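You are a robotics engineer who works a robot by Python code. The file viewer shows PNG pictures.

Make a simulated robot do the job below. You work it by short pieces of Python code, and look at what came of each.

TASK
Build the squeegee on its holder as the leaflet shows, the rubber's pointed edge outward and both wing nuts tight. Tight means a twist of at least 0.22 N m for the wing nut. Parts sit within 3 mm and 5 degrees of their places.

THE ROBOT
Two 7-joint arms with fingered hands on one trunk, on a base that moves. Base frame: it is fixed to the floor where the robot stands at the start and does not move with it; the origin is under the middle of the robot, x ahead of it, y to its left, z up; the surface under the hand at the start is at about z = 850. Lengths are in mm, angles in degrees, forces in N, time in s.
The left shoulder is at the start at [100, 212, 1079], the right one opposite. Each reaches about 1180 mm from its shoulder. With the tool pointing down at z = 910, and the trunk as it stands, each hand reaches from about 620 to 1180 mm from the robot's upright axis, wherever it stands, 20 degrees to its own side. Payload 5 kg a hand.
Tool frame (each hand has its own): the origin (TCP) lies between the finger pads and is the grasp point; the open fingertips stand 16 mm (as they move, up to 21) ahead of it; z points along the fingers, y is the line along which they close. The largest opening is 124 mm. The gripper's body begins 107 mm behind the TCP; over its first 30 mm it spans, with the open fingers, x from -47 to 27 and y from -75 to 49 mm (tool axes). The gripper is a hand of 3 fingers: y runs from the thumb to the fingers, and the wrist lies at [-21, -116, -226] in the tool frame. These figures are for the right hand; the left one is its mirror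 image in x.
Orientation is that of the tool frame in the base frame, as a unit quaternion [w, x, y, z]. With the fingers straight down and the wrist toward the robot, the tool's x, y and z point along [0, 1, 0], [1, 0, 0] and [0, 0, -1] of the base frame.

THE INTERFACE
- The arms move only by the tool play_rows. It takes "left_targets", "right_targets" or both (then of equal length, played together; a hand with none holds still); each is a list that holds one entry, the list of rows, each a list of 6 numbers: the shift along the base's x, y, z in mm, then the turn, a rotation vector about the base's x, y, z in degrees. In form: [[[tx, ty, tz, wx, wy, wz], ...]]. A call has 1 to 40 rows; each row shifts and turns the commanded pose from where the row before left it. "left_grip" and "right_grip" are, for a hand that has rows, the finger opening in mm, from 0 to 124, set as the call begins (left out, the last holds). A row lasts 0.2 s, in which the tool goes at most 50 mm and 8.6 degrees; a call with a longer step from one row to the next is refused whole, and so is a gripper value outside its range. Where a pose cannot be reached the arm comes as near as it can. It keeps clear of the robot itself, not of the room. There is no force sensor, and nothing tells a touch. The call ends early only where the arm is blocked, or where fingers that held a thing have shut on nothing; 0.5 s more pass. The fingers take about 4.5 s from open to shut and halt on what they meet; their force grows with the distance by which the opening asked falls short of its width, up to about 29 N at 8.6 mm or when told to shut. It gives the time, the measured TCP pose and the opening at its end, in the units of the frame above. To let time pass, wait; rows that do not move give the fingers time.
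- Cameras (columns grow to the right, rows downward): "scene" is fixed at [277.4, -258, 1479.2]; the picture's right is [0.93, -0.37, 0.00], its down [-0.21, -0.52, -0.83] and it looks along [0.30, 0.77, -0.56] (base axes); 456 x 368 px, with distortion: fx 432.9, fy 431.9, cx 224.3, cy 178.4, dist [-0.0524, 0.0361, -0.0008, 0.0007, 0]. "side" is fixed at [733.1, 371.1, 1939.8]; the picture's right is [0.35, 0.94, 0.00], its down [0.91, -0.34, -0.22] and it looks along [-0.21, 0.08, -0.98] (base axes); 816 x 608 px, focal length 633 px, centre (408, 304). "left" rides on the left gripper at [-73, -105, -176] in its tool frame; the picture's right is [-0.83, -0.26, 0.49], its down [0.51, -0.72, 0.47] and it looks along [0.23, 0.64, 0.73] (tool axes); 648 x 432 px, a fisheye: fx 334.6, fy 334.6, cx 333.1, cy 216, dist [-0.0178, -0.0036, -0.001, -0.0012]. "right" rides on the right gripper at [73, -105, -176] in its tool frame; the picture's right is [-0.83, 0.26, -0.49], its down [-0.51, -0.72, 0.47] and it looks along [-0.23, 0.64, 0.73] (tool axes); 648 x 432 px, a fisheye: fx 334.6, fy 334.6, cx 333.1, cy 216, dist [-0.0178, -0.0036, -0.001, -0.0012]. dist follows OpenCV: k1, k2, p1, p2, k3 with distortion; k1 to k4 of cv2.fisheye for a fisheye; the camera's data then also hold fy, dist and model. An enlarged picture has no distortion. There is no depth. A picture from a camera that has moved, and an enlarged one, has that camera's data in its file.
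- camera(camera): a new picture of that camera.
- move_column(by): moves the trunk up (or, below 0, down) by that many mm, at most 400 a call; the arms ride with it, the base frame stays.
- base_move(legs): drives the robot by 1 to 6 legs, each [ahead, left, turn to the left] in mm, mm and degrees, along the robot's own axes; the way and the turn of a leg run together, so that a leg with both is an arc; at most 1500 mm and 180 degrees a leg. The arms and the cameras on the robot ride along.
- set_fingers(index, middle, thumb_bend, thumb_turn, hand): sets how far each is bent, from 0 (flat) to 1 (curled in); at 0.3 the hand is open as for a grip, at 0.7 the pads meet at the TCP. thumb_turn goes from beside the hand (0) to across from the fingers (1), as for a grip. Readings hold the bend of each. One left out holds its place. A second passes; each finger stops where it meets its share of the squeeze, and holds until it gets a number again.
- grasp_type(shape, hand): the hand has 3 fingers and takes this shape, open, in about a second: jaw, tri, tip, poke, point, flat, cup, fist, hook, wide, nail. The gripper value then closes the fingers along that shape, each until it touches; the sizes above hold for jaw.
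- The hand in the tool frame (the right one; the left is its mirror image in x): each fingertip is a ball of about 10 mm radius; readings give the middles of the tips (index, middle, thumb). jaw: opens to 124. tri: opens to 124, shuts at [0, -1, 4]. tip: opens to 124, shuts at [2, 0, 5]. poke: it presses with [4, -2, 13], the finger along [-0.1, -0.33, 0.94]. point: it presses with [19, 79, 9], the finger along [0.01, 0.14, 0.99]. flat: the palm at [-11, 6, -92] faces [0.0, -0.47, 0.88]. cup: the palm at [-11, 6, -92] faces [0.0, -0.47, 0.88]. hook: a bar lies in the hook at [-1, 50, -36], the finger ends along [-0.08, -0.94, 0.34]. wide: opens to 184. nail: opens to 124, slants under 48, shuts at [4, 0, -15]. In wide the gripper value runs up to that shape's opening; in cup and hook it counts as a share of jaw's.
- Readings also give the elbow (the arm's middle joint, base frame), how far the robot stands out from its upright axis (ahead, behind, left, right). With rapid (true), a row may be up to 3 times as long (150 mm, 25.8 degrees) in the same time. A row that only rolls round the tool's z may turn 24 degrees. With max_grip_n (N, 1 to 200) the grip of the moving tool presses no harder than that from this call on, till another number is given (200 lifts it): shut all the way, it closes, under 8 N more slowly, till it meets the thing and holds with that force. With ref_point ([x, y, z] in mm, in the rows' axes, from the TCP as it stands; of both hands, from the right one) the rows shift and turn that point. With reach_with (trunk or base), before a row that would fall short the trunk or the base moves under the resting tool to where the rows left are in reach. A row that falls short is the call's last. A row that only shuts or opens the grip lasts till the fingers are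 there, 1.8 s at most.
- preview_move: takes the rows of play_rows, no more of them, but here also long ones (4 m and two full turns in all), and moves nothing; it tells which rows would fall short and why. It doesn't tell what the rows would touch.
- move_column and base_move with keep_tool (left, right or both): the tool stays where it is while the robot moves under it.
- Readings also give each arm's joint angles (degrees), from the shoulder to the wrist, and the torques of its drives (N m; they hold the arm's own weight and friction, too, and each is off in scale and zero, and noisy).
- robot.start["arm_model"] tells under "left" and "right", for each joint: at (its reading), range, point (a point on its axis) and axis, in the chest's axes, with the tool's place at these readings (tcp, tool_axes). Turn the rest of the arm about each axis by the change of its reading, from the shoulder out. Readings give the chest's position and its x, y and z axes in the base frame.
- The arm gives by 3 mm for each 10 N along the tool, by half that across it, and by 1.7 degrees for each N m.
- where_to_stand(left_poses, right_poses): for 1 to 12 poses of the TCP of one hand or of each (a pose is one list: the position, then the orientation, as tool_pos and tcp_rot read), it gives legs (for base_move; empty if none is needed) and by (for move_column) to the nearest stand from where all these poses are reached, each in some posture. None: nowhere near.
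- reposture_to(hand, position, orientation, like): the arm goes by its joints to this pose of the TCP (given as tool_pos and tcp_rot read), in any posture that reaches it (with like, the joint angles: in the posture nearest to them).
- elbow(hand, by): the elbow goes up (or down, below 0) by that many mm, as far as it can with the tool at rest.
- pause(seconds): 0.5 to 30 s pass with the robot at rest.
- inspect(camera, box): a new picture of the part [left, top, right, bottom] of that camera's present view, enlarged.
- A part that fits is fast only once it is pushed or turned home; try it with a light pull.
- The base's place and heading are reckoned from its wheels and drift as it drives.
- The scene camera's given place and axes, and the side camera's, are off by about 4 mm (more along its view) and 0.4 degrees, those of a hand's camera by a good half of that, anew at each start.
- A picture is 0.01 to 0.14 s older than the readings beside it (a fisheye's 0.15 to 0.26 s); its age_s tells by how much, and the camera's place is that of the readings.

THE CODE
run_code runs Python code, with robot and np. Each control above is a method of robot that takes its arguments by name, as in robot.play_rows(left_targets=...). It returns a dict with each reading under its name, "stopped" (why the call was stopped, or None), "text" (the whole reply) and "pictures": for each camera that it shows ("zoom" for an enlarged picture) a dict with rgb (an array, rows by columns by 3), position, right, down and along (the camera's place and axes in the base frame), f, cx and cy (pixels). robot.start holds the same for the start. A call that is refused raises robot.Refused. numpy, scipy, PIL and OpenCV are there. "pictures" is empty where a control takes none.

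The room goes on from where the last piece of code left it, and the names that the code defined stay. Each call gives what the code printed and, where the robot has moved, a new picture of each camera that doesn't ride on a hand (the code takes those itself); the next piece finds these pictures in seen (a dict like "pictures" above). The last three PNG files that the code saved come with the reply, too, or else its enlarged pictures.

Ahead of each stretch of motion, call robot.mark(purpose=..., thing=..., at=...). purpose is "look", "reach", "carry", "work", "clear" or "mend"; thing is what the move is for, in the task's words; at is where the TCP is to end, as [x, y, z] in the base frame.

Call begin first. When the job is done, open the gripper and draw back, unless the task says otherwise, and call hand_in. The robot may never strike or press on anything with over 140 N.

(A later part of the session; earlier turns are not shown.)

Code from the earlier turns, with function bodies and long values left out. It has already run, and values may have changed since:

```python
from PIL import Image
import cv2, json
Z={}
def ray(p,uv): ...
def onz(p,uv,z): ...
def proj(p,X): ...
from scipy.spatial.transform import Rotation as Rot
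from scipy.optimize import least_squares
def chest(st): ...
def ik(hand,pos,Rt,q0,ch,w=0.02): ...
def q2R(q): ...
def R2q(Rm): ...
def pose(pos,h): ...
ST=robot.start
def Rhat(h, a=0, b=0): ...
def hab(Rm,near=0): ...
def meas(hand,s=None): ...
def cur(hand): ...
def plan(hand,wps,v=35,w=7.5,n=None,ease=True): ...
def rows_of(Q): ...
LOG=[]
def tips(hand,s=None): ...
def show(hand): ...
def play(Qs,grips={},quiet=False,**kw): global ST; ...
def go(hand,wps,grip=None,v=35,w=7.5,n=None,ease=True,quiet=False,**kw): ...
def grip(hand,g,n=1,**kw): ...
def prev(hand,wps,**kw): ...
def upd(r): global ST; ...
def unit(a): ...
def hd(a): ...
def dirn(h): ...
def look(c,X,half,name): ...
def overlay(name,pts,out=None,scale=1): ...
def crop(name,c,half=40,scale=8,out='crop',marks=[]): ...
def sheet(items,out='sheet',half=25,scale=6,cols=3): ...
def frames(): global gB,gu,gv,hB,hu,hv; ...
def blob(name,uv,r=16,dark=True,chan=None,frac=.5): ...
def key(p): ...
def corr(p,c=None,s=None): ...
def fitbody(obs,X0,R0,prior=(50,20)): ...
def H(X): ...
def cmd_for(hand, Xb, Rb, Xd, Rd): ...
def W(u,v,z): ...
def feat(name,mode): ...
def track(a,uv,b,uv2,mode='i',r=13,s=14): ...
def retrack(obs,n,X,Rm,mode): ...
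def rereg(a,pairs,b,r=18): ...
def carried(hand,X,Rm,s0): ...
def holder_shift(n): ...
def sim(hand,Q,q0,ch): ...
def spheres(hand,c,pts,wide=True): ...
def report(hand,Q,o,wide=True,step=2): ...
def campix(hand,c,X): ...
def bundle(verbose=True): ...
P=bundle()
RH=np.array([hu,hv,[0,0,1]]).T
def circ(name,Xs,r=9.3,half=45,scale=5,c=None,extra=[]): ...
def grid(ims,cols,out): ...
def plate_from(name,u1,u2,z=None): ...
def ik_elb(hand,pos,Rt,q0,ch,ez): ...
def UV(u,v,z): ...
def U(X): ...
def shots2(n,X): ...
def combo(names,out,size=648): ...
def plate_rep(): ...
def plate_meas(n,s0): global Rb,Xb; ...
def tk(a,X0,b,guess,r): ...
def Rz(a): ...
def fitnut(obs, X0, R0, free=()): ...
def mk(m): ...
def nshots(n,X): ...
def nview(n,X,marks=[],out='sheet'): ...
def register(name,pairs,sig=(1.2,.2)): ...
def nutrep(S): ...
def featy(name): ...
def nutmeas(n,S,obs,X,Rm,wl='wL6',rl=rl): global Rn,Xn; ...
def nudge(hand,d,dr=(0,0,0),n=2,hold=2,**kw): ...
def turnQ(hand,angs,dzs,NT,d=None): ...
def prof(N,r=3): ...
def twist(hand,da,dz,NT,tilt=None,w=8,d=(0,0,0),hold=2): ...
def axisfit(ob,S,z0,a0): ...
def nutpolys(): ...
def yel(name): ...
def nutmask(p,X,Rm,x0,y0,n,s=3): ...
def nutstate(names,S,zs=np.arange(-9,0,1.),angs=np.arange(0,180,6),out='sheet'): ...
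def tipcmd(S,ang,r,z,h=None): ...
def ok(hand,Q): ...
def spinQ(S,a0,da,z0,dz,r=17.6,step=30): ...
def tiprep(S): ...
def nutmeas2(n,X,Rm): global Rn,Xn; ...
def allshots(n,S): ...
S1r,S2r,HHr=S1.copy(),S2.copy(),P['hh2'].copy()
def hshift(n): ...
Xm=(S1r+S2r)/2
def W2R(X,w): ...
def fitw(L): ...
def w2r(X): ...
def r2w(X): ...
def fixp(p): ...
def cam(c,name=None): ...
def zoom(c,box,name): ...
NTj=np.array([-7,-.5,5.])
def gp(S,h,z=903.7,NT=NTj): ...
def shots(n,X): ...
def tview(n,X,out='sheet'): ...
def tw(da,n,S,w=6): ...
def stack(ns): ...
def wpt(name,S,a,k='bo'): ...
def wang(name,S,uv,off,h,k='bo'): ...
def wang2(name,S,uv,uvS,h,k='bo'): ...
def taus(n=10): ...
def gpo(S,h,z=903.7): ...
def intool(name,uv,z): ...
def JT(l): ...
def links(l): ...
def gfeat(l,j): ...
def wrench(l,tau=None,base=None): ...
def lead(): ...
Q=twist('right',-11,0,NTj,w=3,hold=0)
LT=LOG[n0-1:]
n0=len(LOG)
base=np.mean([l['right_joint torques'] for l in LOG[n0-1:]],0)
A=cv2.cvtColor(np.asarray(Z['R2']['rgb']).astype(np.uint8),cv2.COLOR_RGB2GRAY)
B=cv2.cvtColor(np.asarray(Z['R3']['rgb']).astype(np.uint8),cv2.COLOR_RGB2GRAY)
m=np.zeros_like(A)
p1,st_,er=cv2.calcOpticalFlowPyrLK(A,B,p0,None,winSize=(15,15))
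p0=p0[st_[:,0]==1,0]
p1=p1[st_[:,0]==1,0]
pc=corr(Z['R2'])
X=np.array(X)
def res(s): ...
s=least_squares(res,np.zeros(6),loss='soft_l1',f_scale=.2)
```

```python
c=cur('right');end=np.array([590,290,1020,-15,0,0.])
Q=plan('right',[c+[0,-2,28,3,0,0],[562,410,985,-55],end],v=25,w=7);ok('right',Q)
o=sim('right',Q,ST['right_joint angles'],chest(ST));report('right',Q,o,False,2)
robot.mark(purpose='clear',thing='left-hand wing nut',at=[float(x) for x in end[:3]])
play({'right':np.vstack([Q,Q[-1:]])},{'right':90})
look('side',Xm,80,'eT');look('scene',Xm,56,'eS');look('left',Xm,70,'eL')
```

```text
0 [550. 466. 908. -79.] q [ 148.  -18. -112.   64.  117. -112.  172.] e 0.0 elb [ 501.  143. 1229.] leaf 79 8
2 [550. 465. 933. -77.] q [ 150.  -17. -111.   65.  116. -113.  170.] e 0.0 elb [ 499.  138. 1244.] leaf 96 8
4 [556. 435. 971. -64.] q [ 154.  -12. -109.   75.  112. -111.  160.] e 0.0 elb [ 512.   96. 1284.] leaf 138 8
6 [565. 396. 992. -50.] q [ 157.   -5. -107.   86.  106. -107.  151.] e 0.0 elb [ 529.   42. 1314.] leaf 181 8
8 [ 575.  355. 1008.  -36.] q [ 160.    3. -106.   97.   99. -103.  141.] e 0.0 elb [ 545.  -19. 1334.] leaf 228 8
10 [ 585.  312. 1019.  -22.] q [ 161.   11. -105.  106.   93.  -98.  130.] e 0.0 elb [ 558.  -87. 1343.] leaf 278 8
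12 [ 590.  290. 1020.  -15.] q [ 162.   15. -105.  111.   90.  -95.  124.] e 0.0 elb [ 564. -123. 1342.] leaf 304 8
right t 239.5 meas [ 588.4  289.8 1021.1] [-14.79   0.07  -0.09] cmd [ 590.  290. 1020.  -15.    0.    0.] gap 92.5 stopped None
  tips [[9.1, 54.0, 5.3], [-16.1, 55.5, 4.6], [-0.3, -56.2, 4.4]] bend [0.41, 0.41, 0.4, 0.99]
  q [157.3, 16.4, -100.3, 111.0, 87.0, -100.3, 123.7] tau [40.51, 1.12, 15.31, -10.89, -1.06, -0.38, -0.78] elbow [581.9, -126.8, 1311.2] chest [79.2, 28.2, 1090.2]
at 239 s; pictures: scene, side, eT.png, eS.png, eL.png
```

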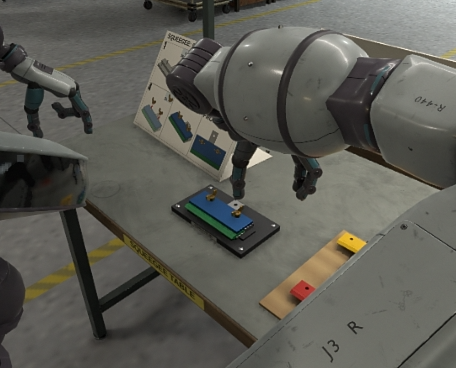

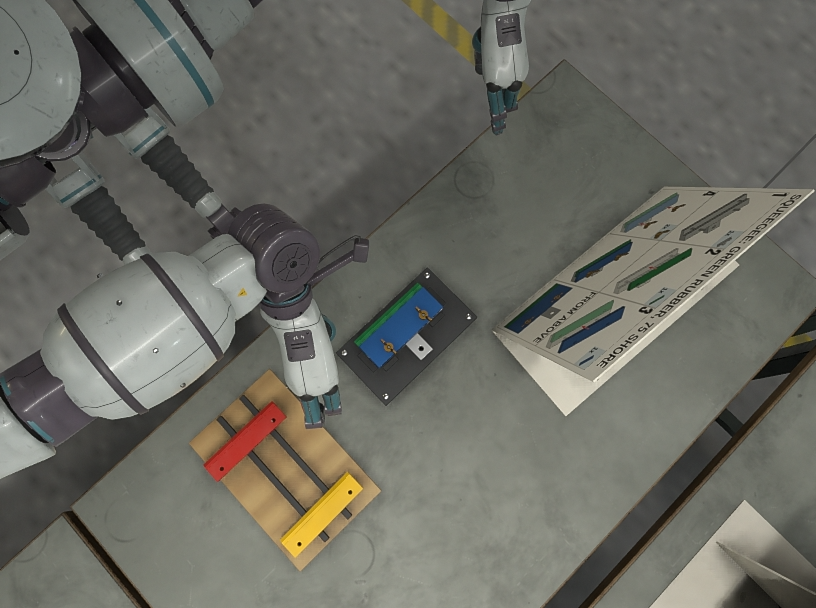

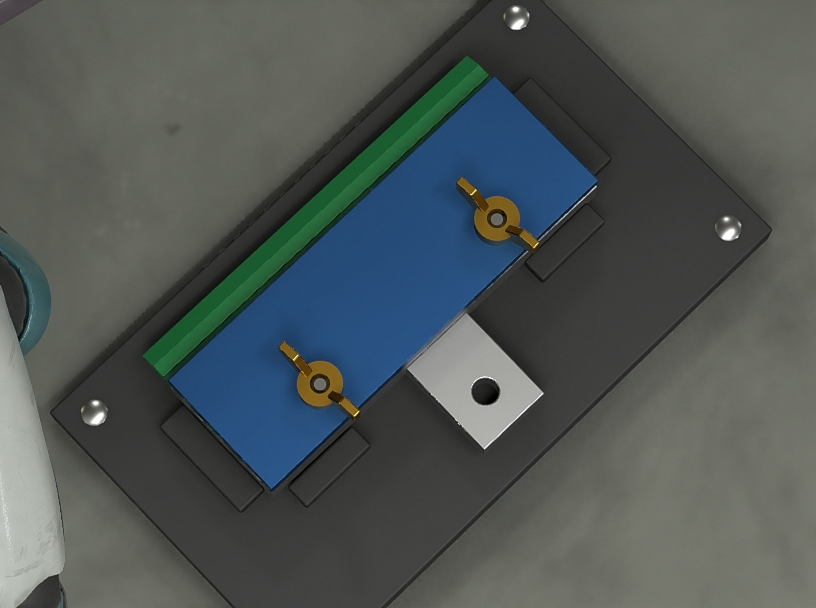

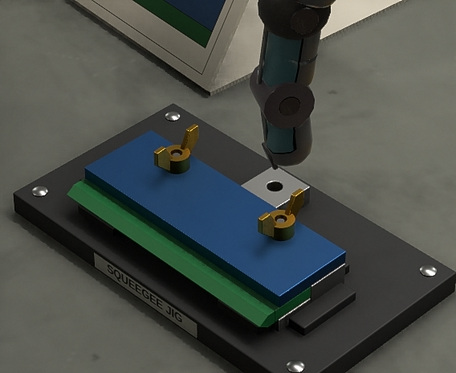

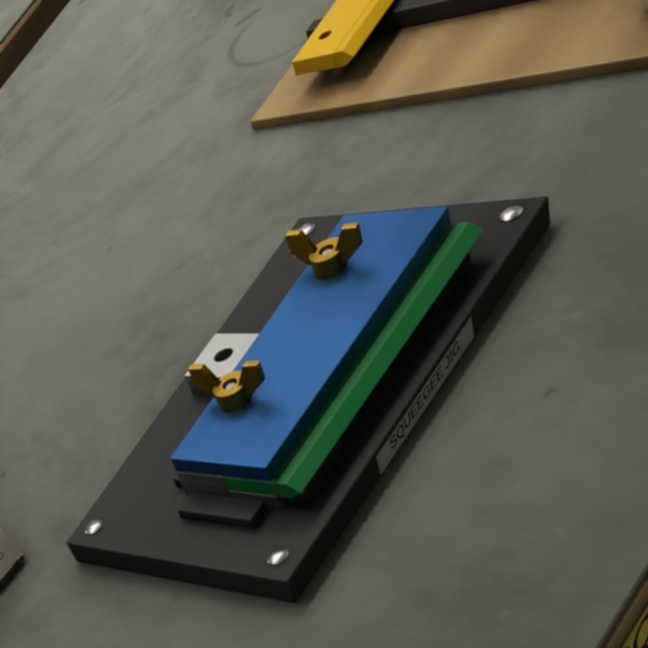

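```python
zoom('scene',[125,25,290,185],'eLeaf');zoom('side',[490,170,816,420],'eLeaf2')
a=np.asarray(robot.start['pictures']['side']['rgb']).astype(np.uint8);b=np.asarray(cam('side')['rgb']).astype(np.uint8)
Image.fromarray(np.hstack([a,b])).save('cmp.png')
for n,uv in(('S1',(497,219)),('S2',(320,384)),('pFL',(494,77)),('pBL',(597.5,183)),('pBR',(272,489.5)),('pFR',(169.5,382))):
    print(n,np.round((onz(corr(Z['eT']),uv,P[n][2])-P[n])@RH,1))
```

```text
S1 [-0.1  0.2 -0. ]
S2 [-0.8  0.1  0. ]
pFL [ 0.6 -0.5  0. ]
pBL [ 1.2 -1.   0. ]
pBR [-0.3  0.5  0. ]
pFR [0.1 0.6 0. ]
at 239 s; pictures: eLeaf.png, eLeaf2.png, cmp.png
```

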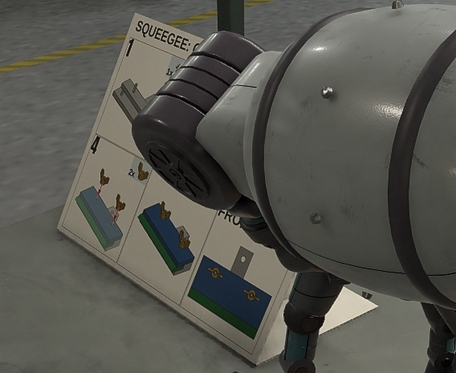

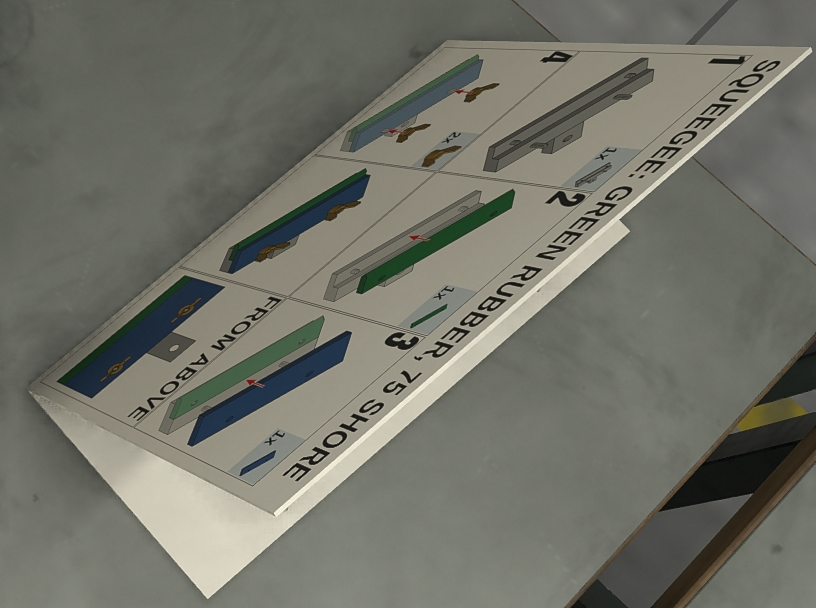

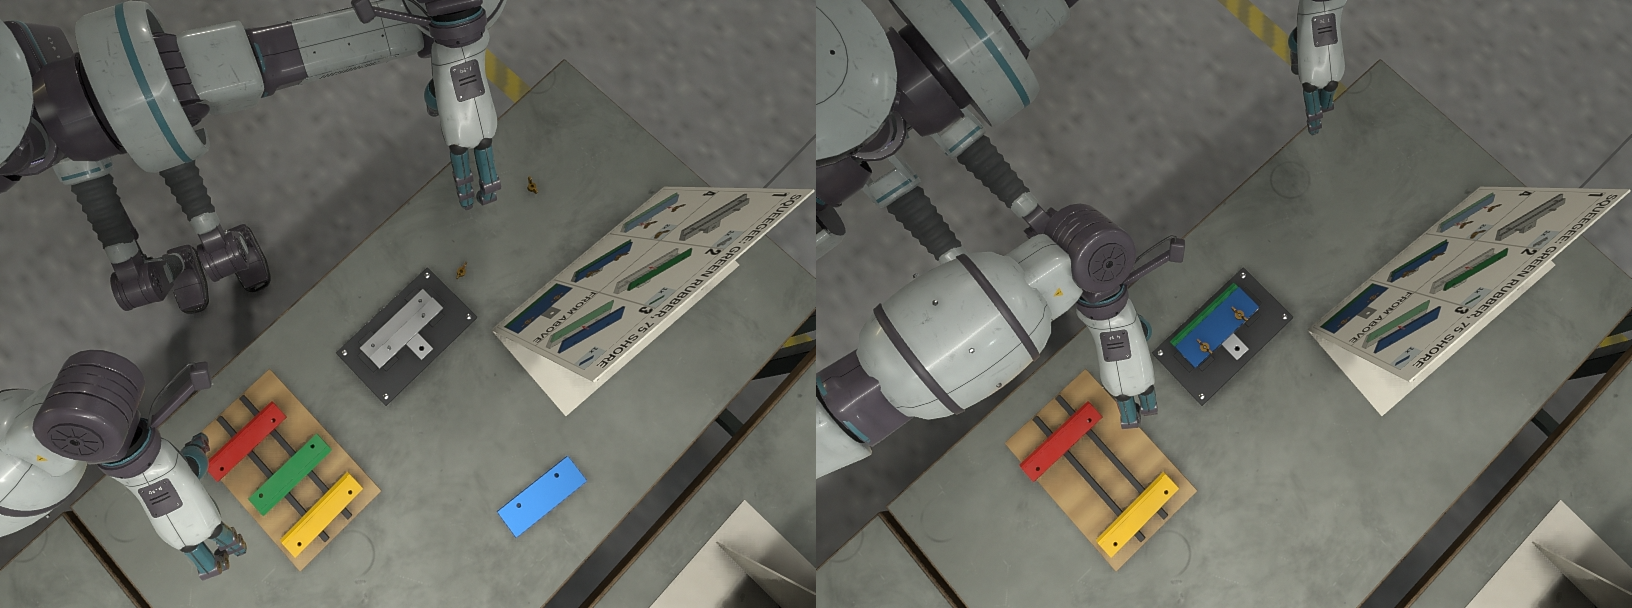

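Request:
hand_in()

```text
Handed in.
```

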